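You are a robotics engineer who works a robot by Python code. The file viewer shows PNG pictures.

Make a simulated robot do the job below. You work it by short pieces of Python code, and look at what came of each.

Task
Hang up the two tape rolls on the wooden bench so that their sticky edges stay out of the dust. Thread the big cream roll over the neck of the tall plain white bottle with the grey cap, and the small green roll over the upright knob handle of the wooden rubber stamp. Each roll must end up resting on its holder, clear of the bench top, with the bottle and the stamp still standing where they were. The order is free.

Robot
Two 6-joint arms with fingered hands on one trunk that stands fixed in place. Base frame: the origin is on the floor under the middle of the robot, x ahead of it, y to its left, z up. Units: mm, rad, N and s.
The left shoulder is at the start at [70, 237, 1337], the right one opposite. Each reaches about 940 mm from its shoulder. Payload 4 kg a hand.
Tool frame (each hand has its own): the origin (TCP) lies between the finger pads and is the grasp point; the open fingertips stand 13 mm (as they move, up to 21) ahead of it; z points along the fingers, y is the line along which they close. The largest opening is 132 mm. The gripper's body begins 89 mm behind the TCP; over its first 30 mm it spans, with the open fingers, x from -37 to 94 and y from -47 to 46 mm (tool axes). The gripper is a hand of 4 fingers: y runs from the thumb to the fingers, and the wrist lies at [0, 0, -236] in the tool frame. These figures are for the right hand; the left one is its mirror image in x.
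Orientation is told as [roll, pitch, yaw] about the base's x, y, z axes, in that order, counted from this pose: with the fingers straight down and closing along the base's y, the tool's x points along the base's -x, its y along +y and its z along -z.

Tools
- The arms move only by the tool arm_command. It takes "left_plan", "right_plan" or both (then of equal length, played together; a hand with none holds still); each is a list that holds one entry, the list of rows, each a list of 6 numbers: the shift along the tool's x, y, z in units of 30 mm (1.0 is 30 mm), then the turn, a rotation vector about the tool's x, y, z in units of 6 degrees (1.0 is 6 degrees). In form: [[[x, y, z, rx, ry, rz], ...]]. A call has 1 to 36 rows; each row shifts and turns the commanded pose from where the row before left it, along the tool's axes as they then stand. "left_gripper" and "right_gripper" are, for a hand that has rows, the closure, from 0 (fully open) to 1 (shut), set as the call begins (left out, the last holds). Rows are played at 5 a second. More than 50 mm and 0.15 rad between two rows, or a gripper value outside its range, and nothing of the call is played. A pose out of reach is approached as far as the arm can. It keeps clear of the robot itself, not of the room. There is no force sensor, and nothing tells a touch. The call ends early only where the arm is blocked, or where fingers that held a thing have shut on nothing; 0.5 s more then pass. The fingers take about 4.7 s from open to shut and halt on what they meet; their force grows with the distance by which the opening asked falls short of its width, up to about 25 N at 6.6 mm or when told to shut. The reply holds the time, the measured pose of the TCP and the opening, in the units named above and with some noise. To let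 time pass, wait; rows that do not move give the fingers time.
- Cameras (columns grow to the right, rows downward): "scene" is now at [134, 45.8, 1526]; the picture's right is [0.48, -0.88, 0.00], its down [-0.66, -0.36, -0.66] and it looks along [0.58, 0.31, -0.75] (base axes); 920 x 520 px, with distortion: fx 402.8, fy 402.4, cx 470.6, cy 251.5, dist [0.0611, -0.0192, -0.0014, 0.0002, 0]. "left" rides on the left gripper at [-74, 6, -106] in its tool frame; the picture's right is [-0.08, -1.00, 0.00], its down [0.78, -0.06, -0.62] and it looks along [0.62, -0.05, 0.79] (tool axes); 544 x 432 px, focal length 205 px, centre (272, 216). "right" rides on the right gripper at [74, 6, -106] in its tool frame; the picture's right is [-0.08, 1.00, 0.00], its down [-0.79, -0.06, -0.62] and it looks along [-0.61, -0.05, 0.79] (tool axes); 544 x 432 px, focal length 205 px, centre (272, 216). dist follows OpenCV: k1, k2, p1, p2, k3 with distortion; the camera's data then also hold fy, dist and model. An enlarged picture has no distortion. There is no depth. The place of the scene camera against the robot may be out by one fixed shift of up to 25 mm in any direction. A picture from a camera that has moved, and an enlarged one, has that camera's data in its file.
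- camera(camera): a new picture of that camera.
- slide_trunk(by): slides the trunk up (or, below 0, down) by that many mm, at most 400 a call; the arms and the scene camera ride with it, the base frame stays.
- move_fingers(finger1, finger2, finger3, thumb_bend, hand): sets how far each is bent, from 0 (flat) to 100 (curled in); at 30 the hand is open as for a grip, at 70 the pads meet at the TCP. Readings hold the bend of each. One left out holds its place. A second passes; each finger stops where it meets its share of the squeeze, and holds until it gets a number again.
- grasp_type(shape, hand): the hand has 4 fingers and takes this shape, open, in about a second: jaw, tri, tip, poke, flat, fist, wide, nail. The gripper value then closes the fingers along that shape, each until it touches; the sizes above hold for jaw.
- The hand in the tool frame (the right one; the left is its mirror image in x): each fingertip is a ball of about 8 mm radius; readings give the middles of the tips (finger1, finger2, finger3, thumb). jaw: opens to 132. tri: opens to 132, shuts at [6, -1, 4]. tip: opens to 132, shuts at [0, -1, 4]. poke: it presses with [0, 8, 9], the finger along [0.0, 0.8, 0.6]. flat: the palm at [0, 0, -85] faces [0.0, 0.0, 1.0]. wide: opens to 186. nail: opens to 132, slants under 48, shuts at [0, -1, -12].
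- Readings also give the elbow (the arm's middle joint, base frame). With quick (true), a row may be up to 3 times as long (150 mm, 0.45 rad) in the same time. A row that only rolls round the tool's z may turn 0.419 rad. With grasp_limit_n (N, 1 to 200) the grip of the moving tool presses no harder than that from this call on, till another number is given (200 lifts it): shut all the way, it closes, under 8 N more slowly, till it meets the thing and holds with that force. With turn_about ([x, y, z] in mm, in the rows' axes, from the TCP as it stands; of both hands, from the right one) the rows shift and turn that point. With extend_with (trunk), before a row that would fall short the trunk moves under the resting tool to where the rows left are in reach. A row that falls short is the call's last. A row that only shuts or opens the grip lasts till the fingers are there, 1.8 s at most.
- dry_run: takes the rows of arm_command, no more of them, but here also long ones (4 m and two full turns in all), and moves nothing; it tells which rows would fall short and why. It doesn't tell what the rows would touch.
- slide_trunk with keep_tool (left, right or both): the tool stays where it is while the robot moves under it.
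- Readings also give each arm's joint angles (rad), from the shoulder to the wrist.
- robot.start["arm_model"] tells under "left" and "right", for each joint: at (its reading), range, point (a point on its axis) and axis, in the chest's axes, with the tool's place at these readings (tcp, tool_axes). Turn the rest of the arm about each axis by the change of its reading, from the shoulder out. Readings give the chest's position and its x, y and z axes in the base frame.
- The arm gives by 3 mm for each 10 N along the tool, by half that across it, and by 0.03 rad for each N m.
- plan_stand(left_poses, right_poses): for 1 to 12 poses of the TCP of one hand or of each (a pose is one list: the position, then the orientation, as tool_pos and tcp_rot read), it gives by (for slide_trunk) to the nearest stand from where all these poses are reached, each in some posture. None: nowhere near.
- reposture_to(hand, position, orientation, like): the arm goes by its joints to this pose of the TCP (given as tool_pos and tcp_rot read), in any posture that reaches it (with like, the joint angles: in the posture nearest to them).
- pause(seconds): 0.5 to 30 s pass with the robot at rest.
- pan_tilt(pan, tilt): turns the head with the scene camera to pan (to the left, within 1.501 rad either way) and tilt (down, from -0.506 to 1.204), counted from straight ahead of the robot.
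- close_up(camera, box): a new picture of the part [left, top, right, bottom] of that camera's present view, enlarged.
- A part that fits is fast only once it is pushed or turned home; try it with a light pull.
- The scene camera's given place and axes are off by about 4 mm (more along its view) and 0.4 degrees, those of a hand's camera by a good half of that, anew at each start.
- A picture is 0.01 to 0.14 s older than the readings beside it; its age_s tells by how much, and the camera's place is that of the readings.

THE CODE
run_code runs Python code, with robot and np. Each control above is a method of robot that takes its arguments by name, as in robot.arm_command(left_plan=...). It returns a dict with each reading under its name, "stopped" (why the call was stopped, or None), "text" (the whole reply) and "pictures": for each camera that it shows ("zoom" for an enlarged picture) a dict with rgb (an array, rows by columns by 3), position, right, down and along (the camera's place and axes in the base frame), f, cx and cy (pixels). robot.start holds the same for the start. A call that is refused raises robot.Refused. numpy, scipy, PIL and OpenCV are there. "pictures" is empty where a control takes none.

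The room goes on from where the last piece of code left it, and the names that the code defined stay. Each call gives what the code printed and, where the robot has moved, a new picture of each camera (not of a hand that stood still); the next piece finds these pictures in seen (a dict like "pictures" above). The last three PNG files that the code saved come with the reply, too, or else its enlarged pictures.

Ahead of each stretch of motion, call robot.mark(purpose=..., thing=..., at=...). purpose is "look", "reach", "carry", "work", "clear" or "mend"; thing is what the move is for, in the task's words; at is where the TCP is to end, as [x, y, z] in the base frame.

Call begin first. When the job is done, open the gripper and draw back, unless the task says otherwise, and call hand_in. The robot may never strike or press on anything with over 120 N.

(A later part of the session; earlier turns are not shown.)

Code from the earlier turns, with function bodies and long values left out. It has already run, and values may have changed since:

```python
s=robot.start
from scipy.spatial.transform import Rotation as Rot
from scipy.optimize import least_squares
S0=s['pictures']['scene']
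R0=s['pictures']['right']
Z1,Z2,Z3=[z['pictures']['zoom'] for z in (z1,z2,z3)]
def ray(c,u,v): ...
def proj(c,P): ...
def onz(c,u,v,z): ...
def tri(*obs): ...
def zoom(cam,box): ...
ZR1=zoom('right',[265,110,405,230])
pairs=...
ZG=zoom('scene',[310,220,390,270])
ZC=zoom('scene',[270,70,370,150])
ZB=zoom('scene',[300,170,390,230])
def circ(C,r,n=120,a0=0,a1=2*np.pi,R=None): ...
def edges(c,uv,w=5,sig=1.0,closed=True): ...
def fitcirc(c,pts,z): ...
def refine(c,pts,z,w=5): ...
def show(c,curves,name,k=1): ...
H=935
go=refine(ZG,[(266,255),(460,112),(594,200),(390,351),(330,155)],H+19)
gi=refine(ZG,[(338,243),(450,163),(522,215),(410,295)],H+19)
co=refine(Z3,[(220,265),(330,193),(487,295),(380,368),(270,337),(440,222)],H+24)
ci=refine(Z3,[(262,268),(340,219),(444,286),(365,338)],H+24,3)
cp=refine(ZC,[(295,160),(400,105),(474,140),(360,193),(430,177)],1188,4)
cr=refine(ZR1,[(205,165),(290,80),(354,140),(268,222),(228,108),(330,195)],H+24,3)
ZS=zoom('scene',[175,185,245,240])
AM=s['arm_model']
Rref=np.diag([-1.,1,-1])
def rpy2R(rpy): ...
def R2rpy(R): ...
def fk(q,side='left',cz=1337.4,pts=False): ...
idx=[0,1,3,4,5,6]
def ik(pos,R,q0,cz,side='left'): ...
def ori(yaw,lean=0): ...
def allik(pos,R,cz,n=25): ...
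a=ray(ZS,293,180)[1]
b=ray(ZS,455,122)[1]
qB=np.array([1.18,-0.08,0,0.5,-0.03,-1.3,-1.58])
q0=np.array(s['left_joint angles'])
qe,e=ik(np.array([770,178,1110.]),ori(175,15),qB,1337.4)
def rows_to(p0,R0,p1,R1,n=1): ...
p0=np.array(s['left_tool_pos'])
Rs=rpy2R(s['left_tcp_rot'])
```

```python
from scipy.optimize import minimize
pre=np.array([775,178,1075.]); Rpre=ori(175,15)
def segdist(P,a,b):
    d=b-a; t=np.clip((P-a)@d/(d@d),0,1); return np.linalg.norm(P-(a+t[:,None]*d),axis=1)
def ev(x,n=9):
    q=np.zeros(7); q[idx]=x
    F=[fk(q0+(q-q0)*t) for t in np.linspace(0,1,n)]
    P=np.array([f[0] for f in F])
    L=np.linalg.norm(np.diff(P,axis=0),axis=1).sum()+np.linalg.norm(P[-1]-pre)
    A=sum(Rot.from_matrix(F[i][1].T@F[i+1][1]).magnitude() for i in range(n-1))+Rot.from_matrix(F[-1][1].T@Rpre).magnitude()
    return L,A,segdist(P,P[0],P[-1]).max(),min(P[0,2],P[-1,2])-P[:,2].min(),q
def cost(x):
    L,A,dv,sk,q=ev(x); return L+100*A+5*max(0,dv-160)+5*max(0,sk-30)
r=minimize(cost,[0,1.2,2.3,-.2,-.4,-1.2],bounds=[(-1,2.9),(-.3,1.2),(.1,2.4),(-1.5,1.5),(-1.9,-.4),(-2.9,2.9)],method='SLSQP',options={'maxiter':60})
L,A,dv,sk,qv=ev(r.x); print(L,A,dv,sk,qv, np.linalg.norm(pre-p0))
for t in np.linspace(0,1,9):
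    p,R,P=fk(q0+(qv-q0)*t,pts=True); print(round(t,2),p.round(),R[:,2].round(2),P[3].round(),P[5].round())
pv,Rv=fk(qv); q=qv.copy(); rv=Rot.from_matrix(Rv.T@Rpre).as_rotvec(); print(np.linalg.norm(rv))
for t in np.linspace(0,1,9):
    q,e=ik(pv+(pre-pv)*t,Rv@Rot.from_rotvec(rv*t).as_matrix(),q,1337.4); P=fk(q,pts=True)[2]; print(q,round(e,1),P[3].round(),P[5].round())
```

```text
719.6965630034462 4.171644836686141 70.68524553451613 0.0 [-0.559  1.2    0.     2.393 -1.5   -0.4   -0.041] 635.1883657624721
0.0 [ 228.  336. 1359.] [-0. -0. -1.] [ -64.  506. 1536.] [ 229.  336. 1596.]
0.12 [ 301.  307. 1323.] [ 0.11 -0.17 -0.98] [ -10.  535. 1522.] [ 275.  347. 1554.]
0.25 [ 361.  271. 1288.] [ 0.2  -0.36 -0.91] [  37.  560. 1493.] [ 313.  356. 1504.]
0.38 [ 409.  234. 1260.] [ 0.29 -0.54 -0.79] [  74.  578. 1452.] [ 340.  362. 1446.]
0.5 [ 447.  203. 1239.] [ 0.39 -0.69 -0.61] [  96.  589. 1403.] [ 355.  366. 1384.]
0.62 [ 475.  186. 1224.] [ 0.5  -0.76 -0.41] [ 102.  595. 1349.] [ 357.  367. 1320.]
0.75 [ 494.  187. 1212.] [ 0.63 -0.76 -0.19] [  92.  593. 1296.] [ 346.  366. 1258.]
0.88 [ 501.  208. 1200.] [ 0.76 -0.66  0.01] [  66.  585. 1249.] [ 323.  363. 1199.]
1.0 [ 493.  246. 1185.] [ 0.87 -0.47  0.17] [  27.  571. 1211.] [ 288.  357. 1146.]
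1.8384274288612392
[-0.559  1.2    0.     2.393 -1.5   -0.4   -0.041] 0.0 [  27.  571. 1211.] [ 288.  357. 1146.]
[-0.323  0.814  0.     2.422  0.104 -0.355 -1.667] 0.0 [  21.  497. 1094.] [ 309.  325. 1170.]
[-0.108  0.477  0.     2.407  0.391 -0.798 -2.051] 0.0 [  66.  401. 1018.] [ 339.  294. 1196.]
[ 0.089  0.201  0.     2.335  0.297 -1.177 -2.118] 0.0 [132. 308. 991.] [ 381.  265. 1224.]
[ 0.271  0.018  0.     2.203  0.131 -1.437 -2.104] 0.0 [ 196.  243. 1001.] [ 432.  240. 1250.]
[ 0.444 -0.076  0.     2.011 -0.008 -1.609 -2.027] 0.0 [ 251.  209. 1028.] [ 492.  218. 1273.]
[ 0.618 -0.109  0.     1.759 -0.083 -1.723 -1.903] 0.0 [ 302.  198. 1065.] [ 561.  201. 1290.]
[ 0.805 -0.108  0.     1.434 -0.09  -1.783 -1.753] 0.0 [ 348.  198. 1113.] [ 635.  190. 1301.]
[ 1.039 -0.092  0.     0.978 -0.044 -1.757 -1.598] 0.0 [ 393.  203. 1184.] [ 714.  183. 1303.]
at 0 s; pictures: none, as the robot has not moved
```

```python
qpre,_=ik(pre,Rpre,qB,1337.4)
def cost(x):
    L,A,dv,sk,q=ev(x); return .5*L+40*A+300*(np.linalg.norm(q-q0)+np.linalg.norm(qpre-q))+10*max(0,dv-170)+5*max(0,sk-30)
r=minimize(cost,[0.3,.9,2.3,-.3,-.4,-1.2],bounds=[(-1,2.9),(-.3,1.2),(.1,2.4),(-1.5,1.5),(-1.9,-.45),(-2.9,2.9)],method='SLSQP',options={'maxiter':80})
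L,A,dv,sk,qv=ev(r.x); print(L,A,dv,sk,qv)
for t in np.linspace(0,1,9):
    p,R,P=fk(q0+(qv-q0)*t,pts=True); print(round(t,2),p.round(),R[:,2].round(2),P[3].round(),P[5].round())
print()
for t in np.linspace(0,1,9):
    p,R,P=fk(qv+(qpre-qv)*t,pts=True); print(round(t,2),p.round(),R[:,2].round(2),P[3].round(),P[5].round())
```

```text
894.2358187125153 4.555403234599098 168.49682875157984 0.0 [-0.004  1.2    0.     2.309 -0.303 -0.45  -1.247]
0.0 [ 228.  336. 1359.] [-0. -0. -1.] [ -64.  506. 1536.] [ 229.  336. 1596.]
0.12 [ 284.  280. 1346.] [ 0.1  -0.29 -0.95] [ -22.  535. 1516.] [ 261.  349. 1571.]
0.25 [ 332.  226. 1350.] [ 0.17 -0.57 -0.8 ] [  16.  560. 1487.] [ 291.  360. 1540.]
0.38 [ 377.  186. 1369.] [ 0.25 -0.78 -0.58] [  50.  578. 1450.] [ 317.  370. 1505.]
0.5 [ 424.  168. 1394.] [ 0.36 -0.88 -0.3 ] [  77.  589. 1407.] [ 339.  377. 1466.]
0.62 [ 473.  175. 1413.] [ 0.49 -0.87 -0.04] [  96.  595. 1359.] [ 357.  381. 1423.]
0.75 [ 524.  208. 1415.] [ 0.66 -0.74  0.16] [ 107.  593. 1309.] [ 369.  383. 1377.]
0.88 [ 569.  261. 1391.] [ 0.82 -0.51  0.26] [ 108.  585. 1258.] [ 375.  382. 1330.]
1.0 [ 598.  323. 1335.] [ 0.95 -0.23  0.23] [ 100.  571. 1208.] [ 375.  378. 1282.]

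0.0 [ 598.  323. 1335.] [ 0.95 -0.23  0.23] [ 100.  571. 1208.] [ 375.  378. 1282.]
0.12 [ 643.  432. 1337.] [0.96 0.1  0.24] [ 124.  545. 1161.] [ 415.  409. 1279.]
0.25 [ 673.  518. 1307.] [0.92 0.37 0.14] [ 158.  512. 1124.] [ 457.  431. 1272.]
0.38 [ 700.  565. 1250.] [ 0.84  0.54 -0.05] [ 201.  472. 1099.] [ 501.  438. 1262.]
0.5 [ 728.  564. 1183.] [ 0.76  0.58 -0.3 ] [ 248.  425. 1088.] [ 548.  428. 1253.]
0.62 [ 759.  514. 1121.] [ 0.68  0.49 -0.55] [ 295.  374. 1092.] [ 599.  398. 1250.]
0.75 [ 783.  423. 1078.] [ 0.57  0.33 -0.75] [ 337.  318. 1111.] [ 647.  345. 1256.]
0.88 [ 791.  306. 1063.] [ 0.44  0.14 -0.89] [ 371.  261. 1142.] [ 688.  273. 1274.]
1.0 [ 775.  178. 1075.] [ 0.26 -0.02 -0.97] [ 393.  203. 1184.] [ 714.  183. 1303.]
at 0 s; pictures: none, as the robot has not moved
```

```python
for x in ([-.1,1.1,2.15,-.4,-.5,-1.2],[-.15,1.1,2.1,-.3,-.5,-1.3],[0,1.0,2.0,-.5,-.5,-1.1],[-.15,1.0,2.1,-.5,-.5,-1.1]):
    L,A,dv,sk,qv=ev(np.array(x),17); pv,Rv=fk(qv); print(x,round(L),round(A,2),round(dv),round(sk),pv.round(),Rv[:,2])
    q=qv.copy(); rv=Rot.from_matrix(Rv.T@Rpre).as_rotvec()
    for t in np.linspace(0,1,7):
        q,e=ik(pv+(pre-pv)*t,Rv@Rot.from_rotvec(rv*t).as_matrix(),q,1337.4); P=fk(q,pts=True)[2]; print('   ',q,round(e,1),P[3].round(),P[5].round())
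```

```text
[-0.1, 1.1, 2.15, -0.4, -0.5, -1.2] 962 4.52 207 0 [ 628.  409. 1243.] [ 0.993 -0.014  0.119]
    [-0.1   1.1   0.    2.15 -0.4  -0.5  -1.2 ] 0.0 [  85.  556. 1173.] [ 393.  413. 1215.]
    [ 0.156  0.649  0.     2.18   0.115 -0.875 -1.944] 0.0 [ 145.  453. 1060.] [ 418.  350. 1240.]
    [ 0.349  0.295  0.     2.114  0.045 -1.253 -2.116] 0.0 [ 217.  341. 1026.] [ 457.  297. 1267.]
    [ 0.513  0.067  0.     1.96  -0.11  -1.504 -2.11 ] 0.0 [ 272.  261. 1041.] [ 509.  254. 1290.]
    [ 0.669 -0.047  0.     1.727 -0.193 -1.669 -1.99 ] 0.0 [ 316.  220. 1076.] [ 571.  221. 1306.]
    [ 0.834 -0.088  0.     1.415 -0.165 -1.765 -1.803] 0.0 [ 355.  205. 1121.] [ 640.  198. 1311.]
    [ 1.039 -0.092  0.     0.978 -0.044 -1.757 -1.598] 0.0 [ 393.  203. 1184.] [ 714.  183. 1303.]
[-0.15, 1.1, 2.1, -0.3, -0.5, -1.3] 997 4.48 222 0 [ 630.  431. 1191.] [ 1.     0.022 -0.001]
    [-0.15  1.1   0.    2.1  -0.3  -0.5  -1.3 ] 0.0 [  76.  556. 1172.] [ 393.  426. 1191.]
    [ 0.122  0.672  0.     2.13   0.15  -0.895 -1.967] 0.0 [ 135.  460. 1063.] [ 424.  363. 1221.]
    [ 0.33   0.33   0.     2.066  0.072 -1.27  -2.117] 0.0 [ 209.  353. 1027.] [ 466.  309. 1250.]
    [ 0.504  0.101  0.     1.916 -0.081 -1.516 -2.107] 0.0 [ 269.  272. 1041.] [ 519.  264. 1276.]
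    [ 0.666 -0.023  0.     1.691 -0.169 -1.675 -1.99 ] 0.0 [ 316.  228. 1075.] [ 579.  228. 1295.]
    [ 0.835 -0.077  0.     1.391 -0.152 -1.764 -1.805] 0.0 [ 356.  209. 1121.] [ 645.  202. 1305.]
    [ 1.039 -0.092  0.     0.978 -0.044 -1.757 -1.598] 0.0 [ 393.  203. 1184.] [ 714.  183. 1303.]
[0, 1.0, 2.0, -0.5, -0.5, -1.1] 1066 4.63 225 0 [ 655.  475. 1249.] [0.973 0.139 0.184]
    [ 0.   1.   0.   2.  -0.5 -0.5 -1.1] 0.0 [ 101.  538. 1144.] [ 425.  442. 1206.]
    [ 0.198  0.672  0.     2.066 -0.012 -0.829 -1.757] 0.0 [ 156.  460. 1069.] [ 444.  376. 1234.]
    [ 0.379  0.357  0.     2.031 -0.011 -1.197 -1.97 ] 0.0 [ 223.  362. 1037.] [ 477.  318. 1264.]
    [ 0.538  0.125  0.     1.903 -0.125 -1.466 -2.006] 0.0 [ 279.  281. 1048.] [ 523.  271. 1289.]
    [ 0.688 -0.009  0.     1.691 -0.195 -1.648 -1.928] 0.0 [ 321.  233. 1081.] [ 580.  233. 1306.]
    [ 0.845 -0.071  0.     1.397 -0.166 -1.755 -1.776] 0.0 [ 358.  211. 1124.] [ 645.  205. 1312.]
    [ 1.039 -0.092  0.     0.978 -0.044 -1.757 -1.598] 0.0 [ 393.  203. 1184.] [ 714.  183. 1303.]
[-0.15, 1.0, 2.1, -0.5, -0.5, -1.1] 985 4.52 218 0 [ 626.  429. 1194.] [0.994 0.057 0.089]
    [-0.15  1.    0.    2.1  -0.5  -0.5  -1.1 ] 0.0 [  72.  538. 1142.] [ 391.  416. 1173.]
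    [ 0.088  0.636  0.     2.14   0.033 -0.831 -1.809] 0.0 [ 126.  449. 1053.] [ 419.  356. 1207.]
    [ 0.295  0.315  0.     2.085  0.024 -1.206 -2.011] 0.0 [ 199.  347. 1021.] [ 459.  304. 1240.]
    [ 0.476  0.093  0.     1.94  -0.099 -1.473 -2.032] 0.0 [ 261.  270. 1035.] [ 511.  261. 1270.]
    [ 0.647 -0.028  0.     1.716 -0.176 -1.652 -1.942] 0.0 [ 311.  227. 1071.] [ 573.  227. 1292.]
    [ 0.824 -0.079  0.     1.409 -0.154 -1.756 -1.782] 0.0 [ 353.  208. 1118.] [ 642.  202. 1304.]
    [ 1.039 -0.092  0.     0.978 -0.044 -1.757 -1.598] 0.0 [ 393.  203. 1184.] [ 714.  183. 1303.]
at 0 s; pictures: none, as the robot has not moved
```

```python
L,A,dv,sk,qv=ev(np.array([-0.05,1.2,2.3,-0.3,-0.45,-1.25]),17); pv,Rv=fk(qv); print(dv,pv)
robot.mark(purpose='reach',thing='big cream tape roll',at=pre.tolist())
st=robot.reposture_to(hand='left',position=pv.tolist(),orientation=R2rpy(Rv).tolist(),like=qv.tolist())
print(st['text'])
def pose(st): return np.array(st['left_tool_pos'],float),rpy2R(st['left_tcp_rot'])
p,R=pose(st)
rows=rows_to(p,R,pre,Rpre,14)
print(robot.dry_run(left_plan=[rows])['text'])
```

```text
174.3367882033225 [ 599.86   327.118 1308.636]
Traceback (most recent call last):
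  File "code12", line 4, in <module>
    st=robot.reposture_to(hand='left',position=pv.tolist(),orientation=R2rpy(Rv).tolist(),like=qv.tolist())
Refused: it found no way there; nothing moved
at 0 s; pictures: scene
```

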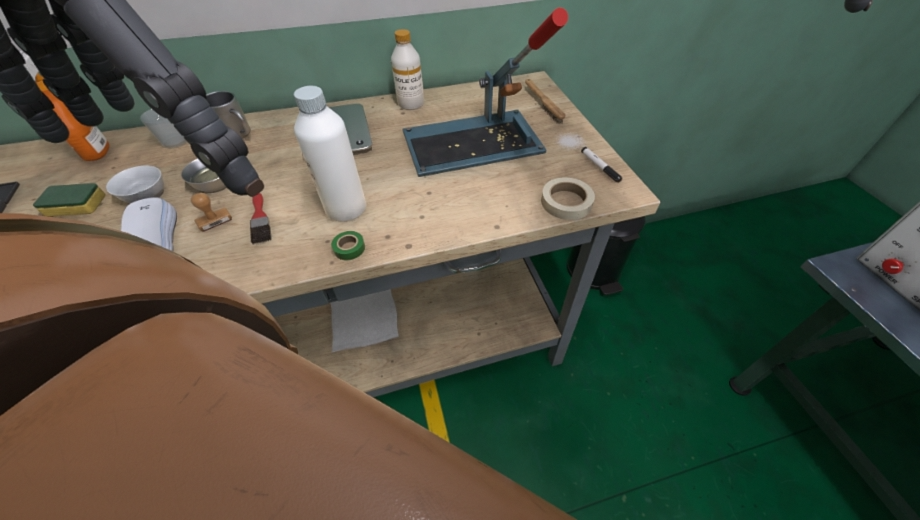

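```python
def rows_path(p,R,poses):
    rows=[]
    for p1,R1 in poses:
        rows+=rows_to(p,R,p1,R1,1); p,R=np.array(p1,float),R1
    return rows
cands=[[-0.05,1.2,2.3,-0.3,-0.45,-1.25],[-0.25,1.2,2.3,-0.6,-0.45,-1.0],[-0.3,1.2,2.3,-1.0,-0.45,-.7],[-0.4,1.2,2.25,-1.3,-0.45,-.3],[-0.3,1.2,2.1,-1.3,-0.45,-.3]]
for x in cands:
    L,A,dv,sk,qv=ev(np.array(x),17); pv,Rv=fk(qv)
    poses=[fk(q0+(qv-q0)*t) for t in np.linspace(0,1,25)[1:]]
    rows=rows_path(p0,Rs,poses)
    print(x,round(dv),round(sk),pv.round(),robot.plan_stand(left_poses=[[*pv,*R2rpy(Rv)]])['by'])
    print('  ',robot.dry_run(left_plan=[rows+rows_to(pv,Rv,pre,Rpre,12)])['text'][:700])
```

```text
[-0.05, 1.2, 2.3, -0.3, -0.45, -1.25] 174 0 [ 600.  327. 1309.] 0.0
   every row is in reach
left fingertips at the last pose, as now bent (base frame): [[746.0, 106.0, 1064.0], [769.0, 104.0, 1070.0], [791.0, 102.0, 1076.0], [781.0, 253.0, 1071.0]]
[-0.25, 1.2, 2.3, -0.6, -0.45, -1.0] 164 0 [ 582.  328. 1235.] 0.0
   every row is in reach
left fingertips at the last pose, as now bent (base frame): [[747.0, 106.0, 1064.0], [769.0, 104.0, 1070.0], [791.0, 102.0, 1076.0], [782.0, 254.0, 1071.0]]
[-0.3, 1.2, 2.3, -1.0, -0.45, -0.7] 136 0 [ 568.  318. 1248.] 0.0
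   every row is in reach
left fingertips at the last pose, as now bent (base frame): [[747.0, 106.0, 1064.0], [769.0, 104.0, 1070.0], [791.0, 102.0, 1076.0], [782.0, 253.0, 1071.0]]
[-0.4, 1.2, 2.25, -1.3, -0.45, -0.3] 121 0 [ 558.  324. 1210.] 0.0
   every row is in reach
left fingertips at the last pose, as now bent (base frame): [[747.0, 106.0, 1064.0], [769.0, 104.0, 1070.0], [791.0, 102.0, 1076.0], [782.0, 254.0, 1071.0]]
[-0.3, 1.2, 2.1, -1.3, -0.45, -0.3] 145 0 [ 599.  393. 1222.] 0.0
   every row is in reach
left fingertips at the last pose, as now bent (base frame): [[746.0, 106.0, 1064.0], [768.0, 104.0, 1070.0], [791.0, 102.0, 1076.0], [781.0, 253.0, 1071.0]]
at 0 s; pictures: scene
```

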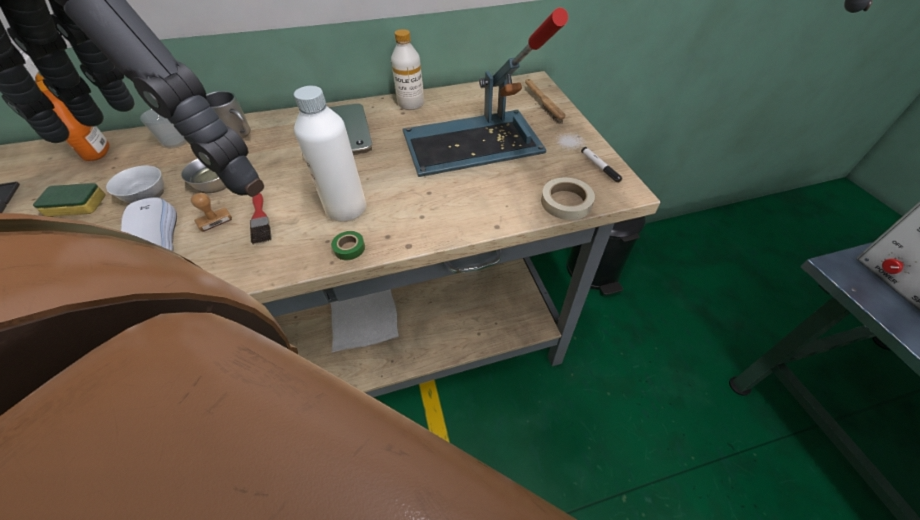

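```python
from scipy.interpolate import CubicSpline
tk=np.linspace(0,1,5); ts=np.linspace(0,1,17)
def spl(x):
    K=np.vstack([q0[idx],x.reshape(3,6),qpre[idx]]); return CubicSpline(tk,K,bc_type='natural')
def full(x6):
    q=np.zeros(7); q[idx]=x6; return q
def res(x):
    Q=spl(x)(ts); F=[fk(full(q)) for q in Q]; P=np.array([f[0] for f in F])
    dR=np.array([Rot.from_matrix(F[i][1].T@F[i+1][1]).as_rotvec() for i in range(len(F)-1)])
    return np.r_[np.diff(P,axis=0).ravel(),120*dR.ravel(),300*np.diff(Q,axis=0).ravel(),3000*np.maximum(0,Q[:,2]-2.40)]
x0=np.array([(q0+(qpre-q0)*t)[idx] for t in tk[1:-1]]).ravel()
r=least_squares(res,x0,max_nfev=25); cs=spl(r.x)
tt=np.linspace(0,1,35); poses=[fk(full(q)) for q in cs(tt)]
for t in tt[::2]:
    q=full(cs(t)); p,R,P=fk(q,pts=True); print(q.round(2),p.round(),R[:,2].round(2),P[3].round(),P[5].round())
rows=rows_path(p0,Rs,poses[1:]); a=np.array(rows)
print(np.linalg.norm(a[:,:3],axis=1).max()*30,np.radians(np.linalg.norm(a[:,3:],axis=1)*6).round(2))
print(robot.dry_run(left_plan=[rows])['text'])
```

```text
[ 0.72  2.29  0.    2.38 -0.6   1.67 -1.  ] [ 228.  336. 1359.] [-0. -0. -1.] [ -64.  506. 1536.] [ 229.  336. 1596.]
[ 0.61  2.14  0.    2.27 -0.6   1.53 -1.02] [ 292.  314. 1360.] [ 0.07 -0.25 -0.96] [ -15.  539. 1513.] [ 276.  374. 1588.]
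[ 0.5   1.97  0.    2.17 -0.6   1.38 -1.04] [ 355.  296. 1360.] [ 0.13 -0.5  -0.86] [  30.  566. 1476.] [ 324.  414. 1563.]
[ 0.4   1.8   0.    2.07 -0.59  1.23 -1.07] [ 416.  286. 1358.] [ 0.2  -0.7  -0.68] [  66.  585. 1425.] [ 368.  452. 1519.]
[ 0.31  1.62  0.    1.99 -0.58  1.07 -1.11] [ 473.  283. 1351.] [ 0.29 -0.84 -0.45] [  94.  595. 1362.] [ 405.  483. 1458.]
[ 0.24  1.41  0.    1.93 -0.55  0.9  -1.15] [ 525.  287. 1341.] [ 0.4  -0.9  -0.18] [ 114.  590. 1290.] [ 431.  499. 1384.]
[ 0.19  1.19  0.    1.89 -0.51  0.72 -1.19] [ 571.  297. 1328.] [ 0.52 -0.85  0.09] [ 126.  570. 1214.] [ 448.  497. 1307.]
[ 0.17  0.97  0.    1.86 -0.46  0.53 -1.24] [ 614.  314. 1312.] [ 0.65 -0.69  0.31] [ 134.  533. 1144.] [ 460.  477. 1238.]
[ 0.17  0.76  0.    1.83 -0.41  0.33 -1.29] [ 653.  334. 1290.] [ 0.77 -0.46  0.43] [ 145.  485. 1088.] [ 470.  444. 1188.]
[ 0.2   0.58  0.    1.81 -0.36  0.11 -1.34] [ 690.  352. 1266.] [ 0.87 -0.22  0.45] [ 161.  432. 1050.] [ 485.  404. 1161.]
[ 0.27  0.41  0.    1.78 -0.31 -0.12 -1.39] [ 725.  362. 1241.] [ 0.93 -0.    0.36] [ 186.  380. 1029.] [ 505.  363. 1156.]
[ 0.35  0.27  0.    1.74 -0.27 -0.36 -1.44] [ 759.  358. 1215.] [0.97 0.14 0.2 ] [ 217.  333. 1024.] [ 529.  326. 1167.]
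[ 0.45  0.16  0.    1.68 -0.23 -0.6  -1.48] [ 789.  340. 1187.] [ 0.98  0.2  -0.01] [ 252.  294. 1033.] [ 558.  293. 1188.]
[ 0.56  0.07  0.    1.59 -0.19 -0.84 -1.51] [ 814.  311. 1156.] [ 0.95  0.19 -0.24] [ 286.  263. 1052.] [ 589.  265. 1213.]
[ 0.68  0.01  0.    1.47 -0.15 -1.08 -1.54] [ 828.  275. 1124.] [ 0.87  0.14 -0.48] [ 318.  241. 1078.] [ 623.  241. 1236.]
[ 0.79 -0.03  0.    1.32 -0.11 -1.31 -1.56] [ 826.  239. 1096.] [ 0.72  0.08 -0.69] [ 347.  225. 1109.] [ 656.  221. 1259.]
[ 0.92 -0.07  0.    1.15 -0.08 -1.53 -1.58] [ 808.  206. 1078.] [ 0.51  0.02 -0.86] [ 372.  213. 1145.] [ 687.  202. 1281.]
[ 1.04 -0.09  0.    0.98 -0.04 -1.76 -1.6 ] [ 775.  178. 1075.] [ 0.26 -0.02 -0.97] [ 393.  203. 1184.] [ 714.  183. 1303.]
33.74883754631627 [0.13 0.13 0.14 0.14 0.14 0.14 0.15 0.15 0.16 0.16 0.17 0.17 0.17 0.17 0.17 0.16 0.16 0.15 0.14 0.14 0.13 0.13 0.12 0.12 0.12 0.12 0.13 0.13 0.13 0.14 0.14
 0.14 0.14 0.14]
every row is in reach
left fingertips at the last pose, as now bent (base frame): [[747.0, 106.0, 1064.0], [769.0, 104.0, 1070.0], [791.0, 102.0, 1076.0], [782.0, 253.0, 1071.0]]
at 0 s; pictures: scene
```

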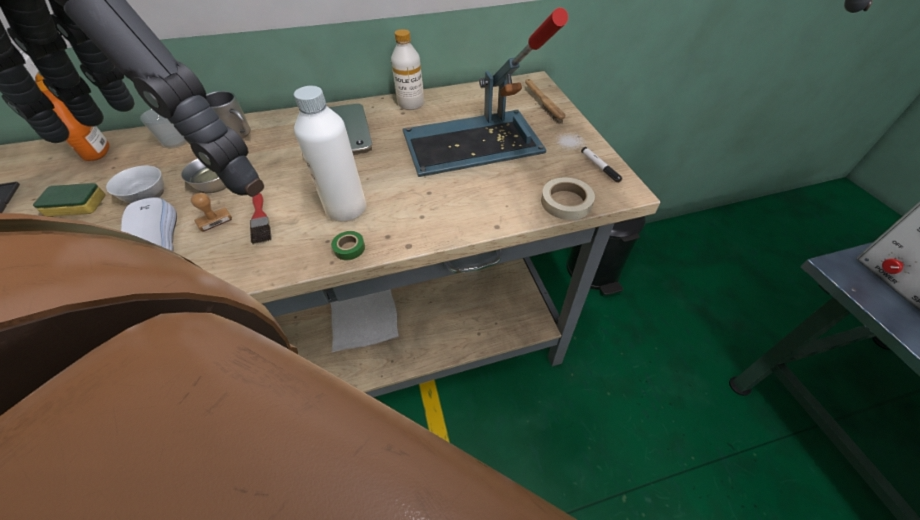

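```python
ZP=zoom('scene',[420,0,620,170])
for z in (1100,1150,1200,1250,1280,1310,1340):
    P=onz(S0,560,16,z); print(z,P.round(),proj(R0,P).round())
ZR3=zoom('right',[320,180,544,400])
```

```text
1100 [1330.  419. 1100.] [[399. 306.]]
1150 [1190.  375. 1150.] [[407. 298.]]
1200 [1049.  331. 1200.] [[418. 287.]]
1250 [ 909.  288. 1250.] [[437. 267.]]
1280 [ 825.  261. 1280.] [[456. 247.]]
1310 [ 740.  235. 1310.] [[489. 214.]]
1340 [ 656.  209. 1340.] [[556. 145.]]
at 0 s; pictures: 046_zoom.png, 047_zoom.png
```

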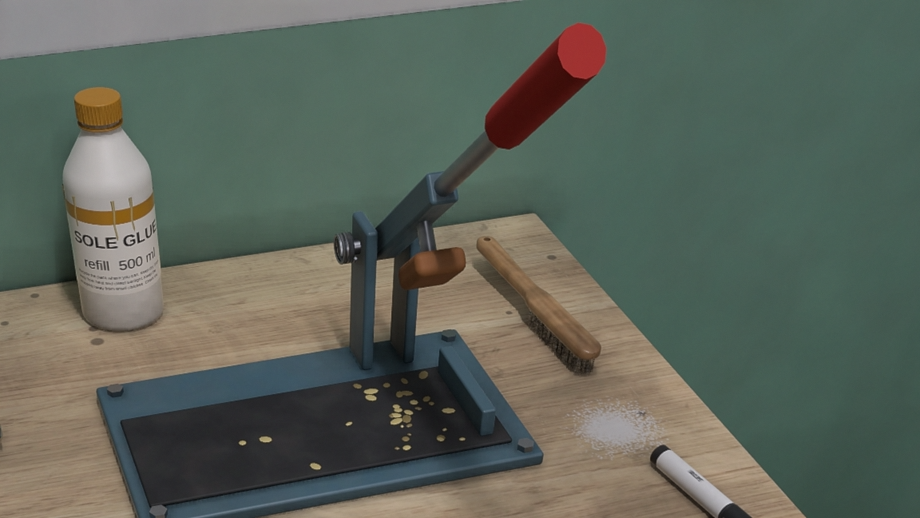

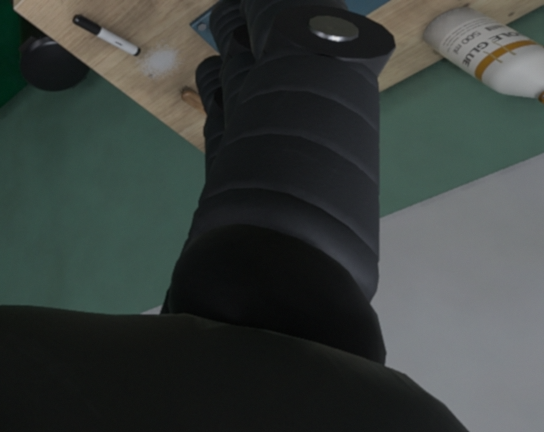

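```python
B=[onz(ZP,*p,H+14) for p in [(114,388),(447,334),(525,442),(158,510)]]; print(np.round(B))
dirf=(B[2]-B[1]+B[3]-B[0]); dirf/=np.linalg.norm(dirf); side=(B[1]-B[0]+B[2]-B[3]); side/=np.linalg.norm(side); print(dirf,side)
col=(onz(ZP,367,368,H+10)+onz(ZP,408,362,H+10))/2; print(col)
def onplane(c,u,v,P,n):
    o,d=ray(c,u,v); return o+d*((P-o)@n)/(d@n)
lev=[onplane(ZP,*p,col,side) for p in [(582,51),(503,130),(443,185),(385,243)]]; print(np.round(lev))
LEV=(lev[0],lev[3]); BOT=(np.array([568,586,935.]),np.array([568,586,1175.]))
def body(q,cz=1337.4):
    p,R,P=fk(q,cz=cz,pts=True)
    pts=[(P[3],65),((P[3]+P[5])/2,60),(P[3]*.25+P[5]*.75,60),(P[5],60),(p+R@[0,0,-170],55),(p+R@[0,0,-100],60),(p+R@[-74,0,-110],30),(p+R@[0,60,-20],45),(p+R@[0,-65,-15],30)]
    return np.array([a for a,b in pts]),np.array([b for a,b in pts]),p,R
def clear(q,cz=1337.4):
    X,r,p,R=body(q,cz); return segdist(X,*LEV)-r-16, segdist(X,*BOT)-r-42,p,R
pre=np.array([765,172,1060.]); qpre,_=ik(pre,Rpre,qB,1337.4)
def res(x):
    Q=spl(x)(ts); C=[clear(full(q)) for q in Q]; P=np.array([c[2] for c in C])
    dR=np.array([Rot.from_matrix(C[i][3].T@C[i+1][3]).as_rotvec() for i in range(len(C)-1)])
    return np.r_[np.diff(P,axis=0).ravel(),120*dR.ravel(),250*np.diff(Q,axis=0).ravel(),3000*np.maximum(0,Q[:,2]-2.40),
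       3*np.maximum(0,90-np.array([c[0] for c in C[:-1]])).ravel(),3*np.maximum(0,130-np.array([c[1] for c in C])).ravel()]
r=least_squares(res,r.x,max_nfev=25); cs=spl(r.x)
td=np.linspace(0,1,200); F=[fk(full(q)) for q in cs(td)]
arc=np.r_[0,np.cumsum([Rot.from_matrix(F[i][1].T@F[i+1][1]).magnitude() for i in range(199)])]
tt=np.interp(np.linspace(0,arc[-1],37),arc,td); poses=[fk(full(q)) for q in cs(tt)]
for t in tt[::2]:
    q=full(cs(t)); p,R,P=fk(q,pts=True); c=clear(q); print(q.round(2),p.round(),P[3].round(),P[5].round(),c[0].min().round(),c[1].min().round())
rows=rows_path(*poses[0],poses[1:]); a=np.array(rows)
print(np.linalg.norm(a[:,:3],axis=1).max()*30,np.radians(np.linalg.norm(a[:,3:],axis=1)*6).max())
print(robot.dry_run(left_plan=[rows])['text'])
print('grasp clearance',clear(ik(np.array([808,175,958.]),Rpre,qB,1337.4)[0])[0].min())
```

```text
[[ 866.  627.  949.]
 [1075.  421.  949.]
 [ 957.  300.  949.]
 [ 747.  506.  949.]]
[-0.7   -0.714  0.   ] [ 0.714 -0.701  0.   ]
[1011.911  447.324  945.   ]
[[ 831.  263. 1277.]
 [ 890.  323. 1204.]
 [ 950.  384. 1135.]
 [1026.  462. 1042.]]
[ 0.72  2.29  0.    2.38 -0.6   1.67 -1.  ] [ 228.  336. 1359.] [ -64.  506. 1536.] [ 229.  336. 1596.] 521.0 352.0
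[ 0.6   2.16  0.    2.29 -0.58  1.5  -1.01] [ 289.  306. 1354.] [ -16.  535. 1519.] [ 276.  366. 1582.] 468.0 310.0
[ 0.47  2.02  0.    2.22 -0.56  1.33 -1.03] [ 345.  279. 1350.] [  27.  560. 1490.] [ 322.  397. 1553.] 417.0 281.0
[ 0.36  1.87  0.    2.15 -0.54  1.17 -1.06] [ 396.  259. 1345.] [  61.  579. 1448.] [ 361.  424. 1511.] 370.0 264.0
[ 0.26  1.72  0.    2.11 -0.5   1.01 -1.09] [ 441.  246. 1339.] [  86.  591. 1397.] [ 390.  444. 1457.] 328.0 256.0
[ 0.18  1.56  0.    2.08 -0.46  0.85 -1.12] [ 479.  239. 1332.] [ 101.  595. 1339.] [ 409.  454. 1398.] 295.0 202.0
[ 0.11  1.39  0.    2.07 -0.42  0.7  -1.16] [ 511.  238. 1324.] [ 108.  589. 1278.] [ 418.  454. 1338.] 270.0 156.0
[ 0.06  1.22  0.    2.07 -0.37  0.54 -1.2 ] [ 540.  244. 1315.] [ 108.  573. 1217.] [ 419.  445. 1283.] 245.0 129.0
[ 0.02  1.05  0.    2.07 -0.32  0.38 -1.25] [ 567.  258. 1304.] [ 105.  547. 1160.] [ 418.  428. 1236.] 222.0 124.0
[ 0.01  0.88  0.    2.08 -0.27  0.21 -1.29] [ 593.  278. 1289.] [ 102.  512. 1109.] [ 416.  406. 1199.] 198.0 135.0
[ 0.02  0.7   0.    2.08 -0.22  0.03 -1.34] [ 620.  300. 1269.] [ 105.  469. 1065.] [ 418.  379. 1175.] 173.0 136.0
[ 0.06  0.53  0.    2.06 -0.17 -0.18 -1.39] [ 648.  319. 1246.] [ 119.  419. 1031.] [ 428.  351. 1165.] 148.0 145.0
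[ 0.14  0.37  0.    2.03 -0.13 -0.41 -1.44] [ 681.  328. 1217.] [ 148.  365. 1011.] [ 449.  321. 1170.] 123.0 154.0
[ 0.27  0.21  0.    1.95 -0.09 -0.67 -1.49] [ 719.  319. 1185.] [ 192.  312. 1008.] [ 484.  292. 1186.] 101.0 172.0
[ 0.41  0.09  0.    1.82 -0.06 -0.93 -1.53] [ 757.  290. 1149.] [ 241.  270. 1023.] [ 529.  265. 1209.] 98.0 216.0
[ 0.56  0.01  0.    1.65 -0.05 -1.16 -1.56] [ 783.  255. 1113.] [ 286.  242. 1050.] [ 578.  242. 1229.] 101.0 247.0
[ 0.7  -0.04  0.    1.46 -0.05 -1.37 -1.58] [ 794.  222. 1082.] [ 325.  223. 1084.] [ 626.  220. 1249.] 93.0 265.0
[ 0.84 -0.08  0.    1.25 -0.05 -1.57 -1.59] [ 787.  194. 1064.] [ 358.  209. 1124.] [ 669.  199. 1268.] 88.0 284.0
[ 0.98 -0.11  0.    1.04 -0.06 -1.76 -1.6 ] [ 765.  172. 1060.] [ 384.  199. 1167.] [ 704.  177. 1288.] 77.0 300.0
34.45777326722953 0.13381821485379108
every row is in reach
left fingertips at the last pose, as now bent (base frame): [[739.0, 101.0, 1050.0], [761.0, 99.0, 1056.0], [783.0, 97.0, 1062.0], [773.0, 248.0, 1057.0]]
grasp clearance 72.00846184390446
at 0 s; pictures: scene
```

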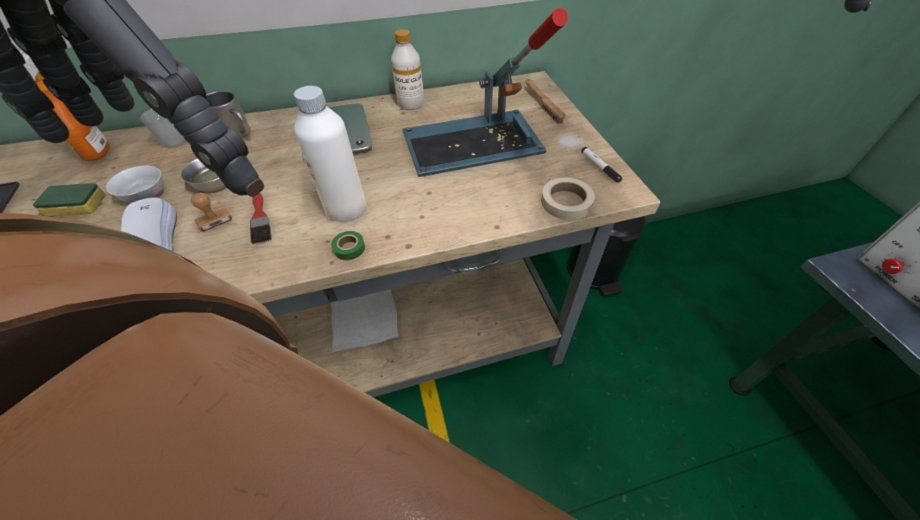

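```python
robot.mark(purpose='reach',thing='big cream tape roll',at=pre.tolist())
ROWS1=rows; POSES1=poses
st=robot.arm_command(left_plan=[ROWS1[:24]],left_gripper=0)
print(st['text']); print(POSES1[24][0],R2rpy(POSES1[24][1]))
def pose(st): return np.array(st['left_tool_pos'],float),rpy2R(st['left_tcp_rot'])
```

```text
t: 6.0
left_tool_pos: [680.7, 327.0, 1219.1]
left_tcp_rot: [-2.113, 1.165, 1.094]
left_finger_gap: 131.9
left_shape: jaw
left_bend: [30.0, 30.0, 30.0, 30.0]
left_fingertips: [[-23.1, 74.3, 5.3], [-0.5, 74.1, 5.1], [23.2, 73.8, 4.6], [0.3, -76.4, 3.7]]
left_joint angles: [0.145, 0.368, 0.0, 2.033, -0.12, -0.419, -1.452]
left_elbow: [148.6, 366.8, 1011.3]
right_tool_pos: [665.9, 15.1, 1373.1]
right_tcp_rot: [-0.001, 0.0, 0.001]
right_finger_gap: 132.2
right_shape: jaw
right_bend: [30.0, 30.0, 30.0, 30.0]
right_fingertips: [[23.0, 74.4, 4.7], [0.1, 74.2, 5.5], [-22.8, 73.9, 5.7], [0.4, -74.7, 4.3]]
right_joint angles: [1.96, -0.367, 0.0, 0.077, 0.15, -2.011, -1.166]
right_elbow: [364.8, -107.7, 1492.7]
left joints allow a turn about the tool's z of: [1.571, -4.363]
trunk travel left (down, up): [-820.0, 120.0]
chest position: [-0.1, 0.5, 1337.1]
chest axes: [[1.0, -0.0001, -0.0002], [0.0001, 1.0, -0.0003], [0.0002, 0.0003, 1.0]]
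head pan, tilt: [0.499, 0.853]
[ 680.81   328.416 1217.47 ] [-2.114  1.168  1.096]
at 6 s; pictures: scene, left
```

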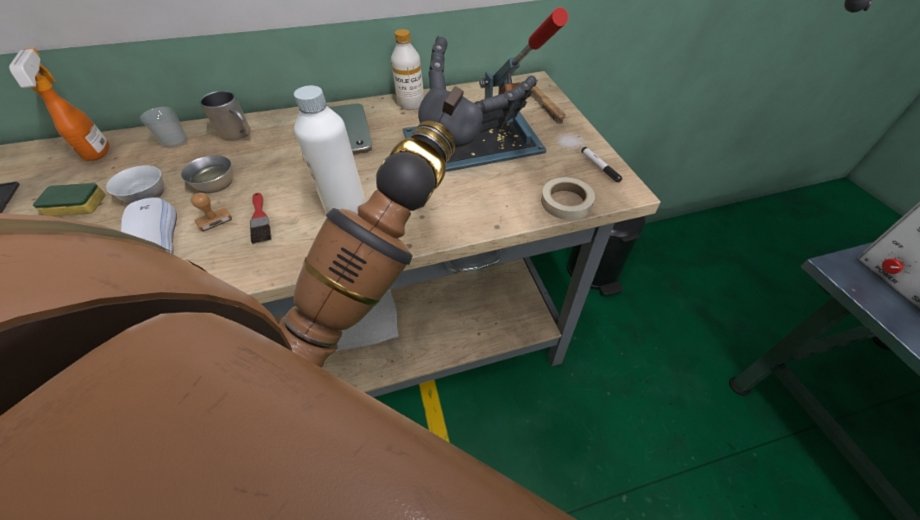

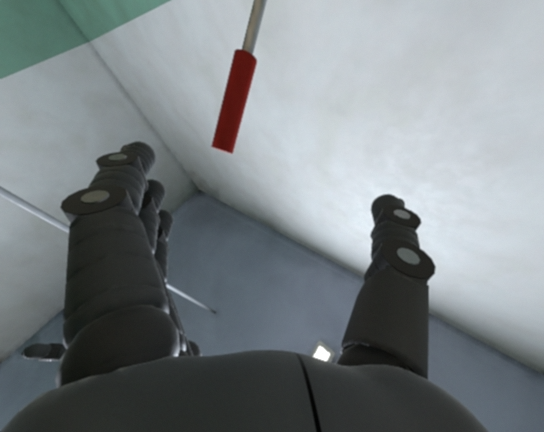

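```python
S1=seen['scene']; L1=seen['left']; st1=st
print(tri((ZP,582,51),(L1,222.5,150)), tri((ZP,503,130),(L1,246,55)))
ZH1=zoom('scene',[400,20,560,130])
p,R=pose(st); tips=p+np.array(st['left_fingertips'])@R.T
print(tips, proj(ZH1,tips), ZH1['position'],ZH1['f'])
def ball(c,P,r,n=40):
    d=P-c['position']; d/=np.linalg.norm(d); a=np.cross(d,[0,0,1.]); a/=np.linalg.norm(a); b=np.cross(d,a)
    return circ(P,r,n,R=np.stack([a,b,d],1))
show(ZH1,[ball(ZH1,t,8) for t in tips],'h1.png')
```

```text
(array([ 848.771,  263.564, 1266.931]), [np.float64(5.721273839163426), np.float64(5.721273839163469)]) (array([ 915.817,  327.573, 1190.059]), [np.float64(5.826895246865258), np.float64(5.8268952468649395)])
[[ 697.3    265.702 1173.832]
 [ 692.99   257.957 1194.624]
 [ 688.178  249.912 1216.399]
 [ 676.834  398.514 1245.963]] [[642.437 448.205]
 [664.239 402.662]
 [688.065 352.073]
 [262.777 171.712]] [ 134.    46.  1525.8] 1951.6
at 6 s; pictures: h1.png
```

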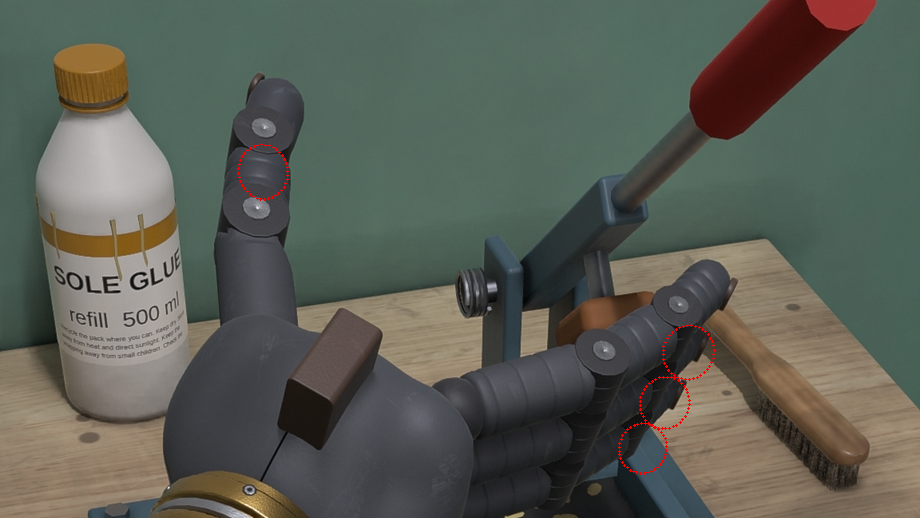

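```python
def corr(c,d,w,kind):
    c=dict(c); M=np.stack([c['right'],c['down'],c['along']],1)
    c['position']=c['position']+(d if kind=='s' else M@d)
    M2=M@Rot.from_rotvec(w).as_matrix(); c['right'],c['down'],c['along']=M2.T; return c
tracks=[[('s',*v[0]),('r',*v[1])] for k,v in pairs.items() if k not in('knotA','knotB','corner','rolltop')]
tracks+=[[('s',Z3,*proj(Z3,co[0])[0]),('r',ZR1,*proj(ZR1,cr[0])[0])],[('s',ZP,582,51),('l',L1,222.5,150)]]
known=[('s',ZH1,278,104,tips[3]),('s',ZH1,705,285,tips[2])]
def solve(tracks,known,extra=None):
    def cams(x,k,c):
        i={'s':0,'r':6,'l':12}[k]; return corr(c,x[i:i+3],x[i+3:i+6]/1000,k)
    def f(x):
        out=[x[0:3]/15,x[3:6]/5,x[6:9]/2.2,x[9:12]/4,x[12:15]/2,x[15:18]/3]
        for t in tracks:
            obs=[(cams(x,k,c),u,v) for k,c,u,v in t]; P,_=tri(*obs)
            for o in obs:
                a,d=ray(*o); out.append(np.cross(P-a,d)/.7)
        for k,c,u,v,P in known:
            a,d=ray(cams(x,k,c),u,v); out.append(np.cross(P-a,d)/1.)
        return np.concatenate(out)
    r=least_squares(f,np.zeros(18)); sd=np.sqrt(np.diag(np.linalg.inv(r.jac.T@r.jac)))
    return r.x,sd,(lambda k,c: cams(r.x,k,c))
X,sd,cc=solve(tracks,known); print(X.round(1),sd.round(1))
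for t in tracks:
    P,e=tri(*[(cc(k,c),u,v) for k,c,u,v in t]); print(P.round(1),np.round(e,1))
```

```text
[-10.1   0.4 -15.6  -2.7   0.2   0.4  -1.    0.1  -0.1  -0.5  -0.   -0.5   0.9   0.2   0.3  -0.2   0.6   0.1] [3.7 3.  3.5 4.2 4.5 3.6 1.8 2.1 2.1 3.8 3.1 3.2 1.4 2.  1.9 3.  2.9 3. ]
[745.  293.2 899.3] [0.2 0.2]
[966.7 306.2 916.6] [0. 0.]
[699.4 468.6 898.9] [0.2 0.2]
[676.3 283.7 899.5] [0.3 0.3]
[751.9 517.6 916.8] [0.1 0.1]
[875.1 641.5 915.4] [0.3 0.3]
[872.1 657.8 911.2] [0.5 0.5]
[819.5 181.9 924.6] [0.1 0.1]
[ 831.3  265.8 1255. ] [0.1 0.1]
at 6 s; pictures: none, as the robot has not moved
```

```python
H=899.5
for cz in (1237,1217,1187):
    for lean in (14,15,16): print(cz,lean,*ik(np.array([820,182,H+25]),ori(176,lean),qB,cz))
def lin(p,R,p1,R1,n):
    rv=Rot.from_matrix(R.T@R1).as_rotvec()
    return [(p+(np.array(p1)-p)*t,R@Rot.from_rotvec(rv*t).as_matrix()) for t in np.linspace(0,1,n+1)[1:]]
LEV=(np.array([831,266,1255.]),np.array([1035,474,1010.]))
bb=fitcirc(cc('s',ZB),[(303,390),(350,428),(430,444),(520,427),(600,376),(637,315)],H+3); print(bb)
for z in (1155,1160,1165): print(fitcirc(cc('s',ZC),cp[3],z))
print('green',fitcirc(cc('s',ZG),go[3],H+19),fitcirc(cc('s',ZG),gi[3],H+19))
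print('cream',fitcirc(cc('s',Z3),co[3],H+24),fitcirc(cc('s',Z3),ci[3],H+24))
BOT=(np.array([*bb[0][:2],H]),np.array([*bb[0][:2],1150]))
def check(poses,q,cz,every=2):
    for i,(p1,R1) in enumerate(poses):
        q,e=ik(p1,R1,q,cz)
        if i%every==0 or i==len(poses)-1:
            c=clear(q,cz); P=fk(q,cz=cz,pts=True)[2]; print(p1.round(),q.round(2),round(e,1),'elb',P[3].round(),'lev',c[0].min().round(),'bot',c[1].min().round())
    return q
pre=np.array([796,184,1000.]); Rpre=ori(176,15)
p,R=pose(st)
check(lin(p-[0,0,120],R,pre,Rpre,12),st['left_joint angles'],1217)
```

```text
1237 14 [ 1.276 -0.073  0.     0.357 -0.021 -1.39  -1.572] 1.2355577772824552e-12
1237 15 [ 1.226 -0.074  0.     0.454 -0.024 -1.419 -1.574] 1.0547893887775078e-12
1237 16 [ 1.19  -0.074  0.     0.524 -0.027 -1.436 -1.576] 6.905531483425349e-13
1217 14 [ 1.276 -0.074  0.     0.415 -0.021 -1.448 -1.573] 1.64742714623109e-12
1217 15 [ 1.235 -0.074  0.     0.495 -0.024 -1.469 -1.574] 2.4900522429670535e-12
1217 16 [ 1.202 -0.075  0.     0.558 -0.026 -1.482 -1.576] 6.725270141204159e-13
1187 14 [ 1.297 -0.074  0.     0.461 -0.02  -1.514 -1.573] 1.2732088842604535e-12
1187 15 [ 1.26  -0.075  0.     0.532 -0.022 -1.531 -1.574] 1.3099800392783138e-12
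1187 16 [ 1.23  -0.076  0.     0.59  -0.025 -1.542 -1.576] 6.769017272721276e-13
(array([568.226, 599.745, 902.5  ]), np.float64(43.34584663094786), np.float64(0.14270372923668617))
(array([ 579.623,  614.995, 1155.   ]), np.float64(23.525751845165143), np.float64(0.19445211150054398))
(array([ 573.212,  606.992, 1160.   ]), np.float64(23.195043759099054), np.float64(0.19179270295051332))
(array([ 566.801,  598.989, 1165.   ]), np.float64(22.86433197357263), np.float64(0.18913275468913682))
green (array([479.856, 517.51 , 918.5  ]), np.float64(30.9360793387876), np.float64(0.0698409233988091)) (array([479.938, 517.606, 918.5  ]), np.float64(17.223044132667354), np.float64(0.0661960341301171))
cream (array([820.96 , 182.311, 923.5  ]), np.float64(56.22251259989267), np.float64(0.13554077754956495)) (array([820.996, 182.331, 923.5  ]), np.float64(38.08189274308738), np.float64(0.07263036012412982))
[ 690.  315. 1091.] [ 0.2   0.31  0.    2.05 -0.01 -0.6  -1.6 ] 0.0 elb [168. 344. 888.] lev 180.0 bot 174.0
[ 710.  291. 1074.] [ 0.34  0.17  0.    2.03  0.03 -0.97 -1.72] 0.0 elb [215. 299. 894.] lev 168.0 bot 205.0
[ 729.  267. 1058.] [ 0.49  0.06  0.    1.93 -0.02 -1.29 -1.76] 0.0 elb [267. 257. 917.] lev 155.0 bot 237.0
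[ 748.  244. 1041.] [ 0.66 -0.02  0.    1.75 -0.08 -1.53 -1.75] 0.0 elb [315. 230. 954.] lev 146.0 bot 268.0
[ 767.  220. 1025.] [ 0.84 -0.06  0.    1.49 -0.09 -1.69 -1.7 ] 0.0 elb [ 357.  215. 1002.] lev 124.0 bot 286.0
[ 786.  196. 1008.] [ 1.05 -0.08  0.    1.1  -0.06 -1.77 -1.62] 0.0 elb [ 395.  209. 1066.] lev 78.0 bot 296.0
[ 796.  184. 1000.] [ 1.19 -0.08  0.    0.82 -0.03 -1.74 -1.58] 0.0 elb [ 413.  208. 1112.] lev 50.0 bot 300.0
at 6 s; pictures: none, as the robot has not moved
```

```python
pre=np.array([795,183,985.]); Rpre=ori(176,14)
robot.mark(purpose='reach',thing='big cream tape roll',at=pre.tolist())
st=robot.slide_trunk(by=-120)
def brief(st): 
    print({k:st[k] for k in ['t','stopped','left_tool_pos','left_tcp_rot','left_finger_gap','left_bend','left_fingertips','left_joint angles','chest position','trunk travel left (down, up)'] if k in st})
brief(st)
def go(poses,grip=None,start=None,**kw):
    global st
    p,R=pose(st) if start is None else start
    rows=rows_path(p,R,poses); a=np.array(rows)
    assert np.linalg.norm(a[:,:3],axis=1).max()*30<50 and np.radians(np.linalg.norm(a[:,3:],axis=1).max()*6)<.15,'rows too long'
    d=robot.dry_run(left_plan=[rows])['text']
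    if not d.startswith('every row is in reach'): print('NOT MOVED:',d); return None
    if grip is not None: kw['left_gripper']=grip
    st=robot.arm_command(left_plan=[rows],**kw); brief(st); return st
p,R=pose(st)
go(lin(p,R,pre,Rpre,14))
```

```text
{'t': 8.0, 'stopped': None, 'left_tool_pos': [680.1, 327.6, 1101.0], 'left_tcp_rot': [-2.113, 1.165, 1.094], 'left_finger_gap': 131.9, 'left_bend': [30.0, 30.0, 30.0, 30.0], 'left_fingertips': [[-23.1, 74.3, 5.3], [-0.5, 74.1, 5.1], [23.2, 73.8, 4.6], [0.3, -76.4, 3.7]], 'left_joint angles': [0.145, 0.368, 0.0, 2.033, -0.12, -0.419, -1.454], 'chest position': [0.2, 0.8, 1217.4], 'trunk travel left (down, up)': [-700.0, 240.0]}
{'t': 11.4, 'stopped': None, 'left_tool_pos': [793.6, 183.1, 982.3], 'left_tcp_rot': [0.001, 0.246, 3.076], 'left_finger_gap': 131.9, 'left_bend': [30.0, 30.0, 30.0, 30.0], 'left_fingertips': [[-23.1, 74.3, 5.3], [-0.5, 74.1, 5.1], [23.2, 73.8, 4.6], [0.3, -76.4, 3.7]], 'left_joint angles': [1.169, -0.082, 0.0, 0.805, -0.031, -1.728, -1.573], 'chest position': [0.3, 1.3, 1217.3], 'trunk travel left (down, up)': [-700.0, 240.0]}
at 11 s; pictures: scene, right, left
```

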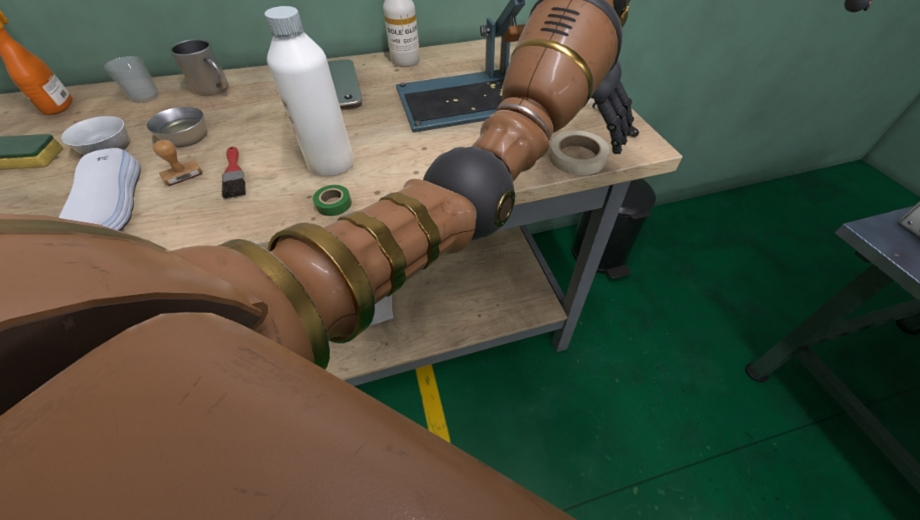

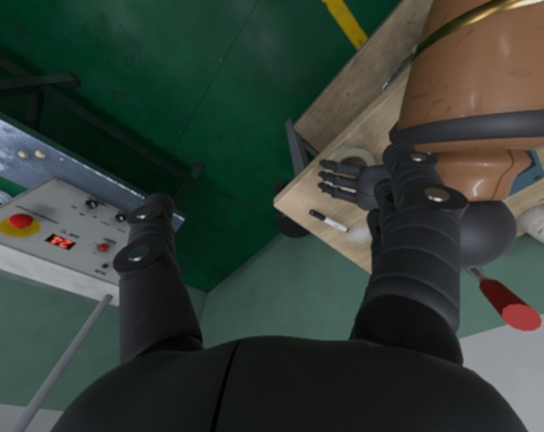

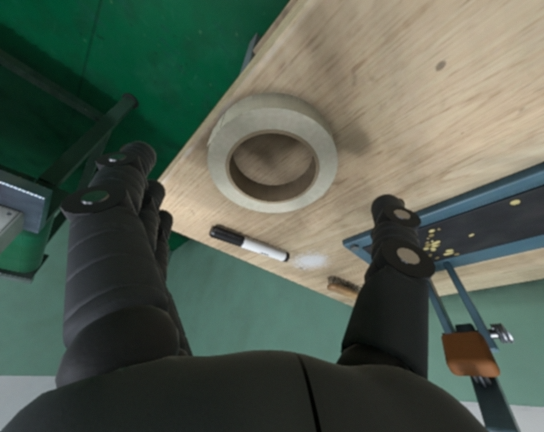

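```python
S2=seen['scene']; L2=seen['left']; R2=seen['right']; st2=st
ZC2=zoom('scene',[245,0,335,70]); ZG2=zoom('scene',[295,175,375,225]); ZS2=zoom('scene',[140,135,215,190]); ZB2=zoom('scene',[285,130,375,190])
ZK2=zoom('scene',[530,100,660,185])
ZL2=zoom('left',[190,80,370,270]); ZL2b=zoom('left',[400,30,490,100])
for c in (L2,ZL2,ZL2b): print(c['position'],c['along'])
for z in (921,924,927):
    pts=proj(ZL2,circ([821,182,924],56.2,12)); o=refine(ZL2,pts,z,7); 
    pts=proj(ZL2,circ(o[0],o[1]*38.08/56.22,12)); i=refine(ZL2,pts,z,3); print(z,o[:3],i[:3])
show(ZL2,[circ(o[0],o[1]),circ(i[0],i[1])],'a.png',2)
show(cc('s',ZK2),[circ([821,182.3,923.5],56.2)]+[ball(ZK2,t,8) for t in pose(st)[0]+np.array(st['left_fingertips'])@pose(st)[1].T],'b.png')
show(ZL2b,[],'c.png')
```

```text
[ 697.5  183.3 1066.9] [ 0.791 -0.006 -0.612]
[ 697.5  183.3 1066.9] [ 0.791 -0.006 -0.612]
[ 697.5  183.3 1066.9] [ 0.791 -0.006 -0.612]
921 (array([821.842, 181.346, 921.   ]), np.float64(57.96243528620582), np.float64(0.11213092625818533)) (array([821.723, 181.413, 921.   ]), np.float64(39.21361096083509), np.float64(0.08654010944631096))
924 (array([819.285, 181.386, 924.   ]), np.float64(56.77077564249214), np.float64(0.10987920646362426)) (array([819.169, 181.452, 924.   ]), np.float64(38.40737304209741), np.float64(0.08475207665692963))
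927 (array([816.728, 181.425, 927.   ]), np.float64(55.57966871847792), np.float64(0.10771451383370234)) (array([816.615, 181.489, 927.   ]), np.float64(37.60151034233619), np.float64(0.08296360762007993))
at 11 s; pictures: a.png, b.png, c.png
```

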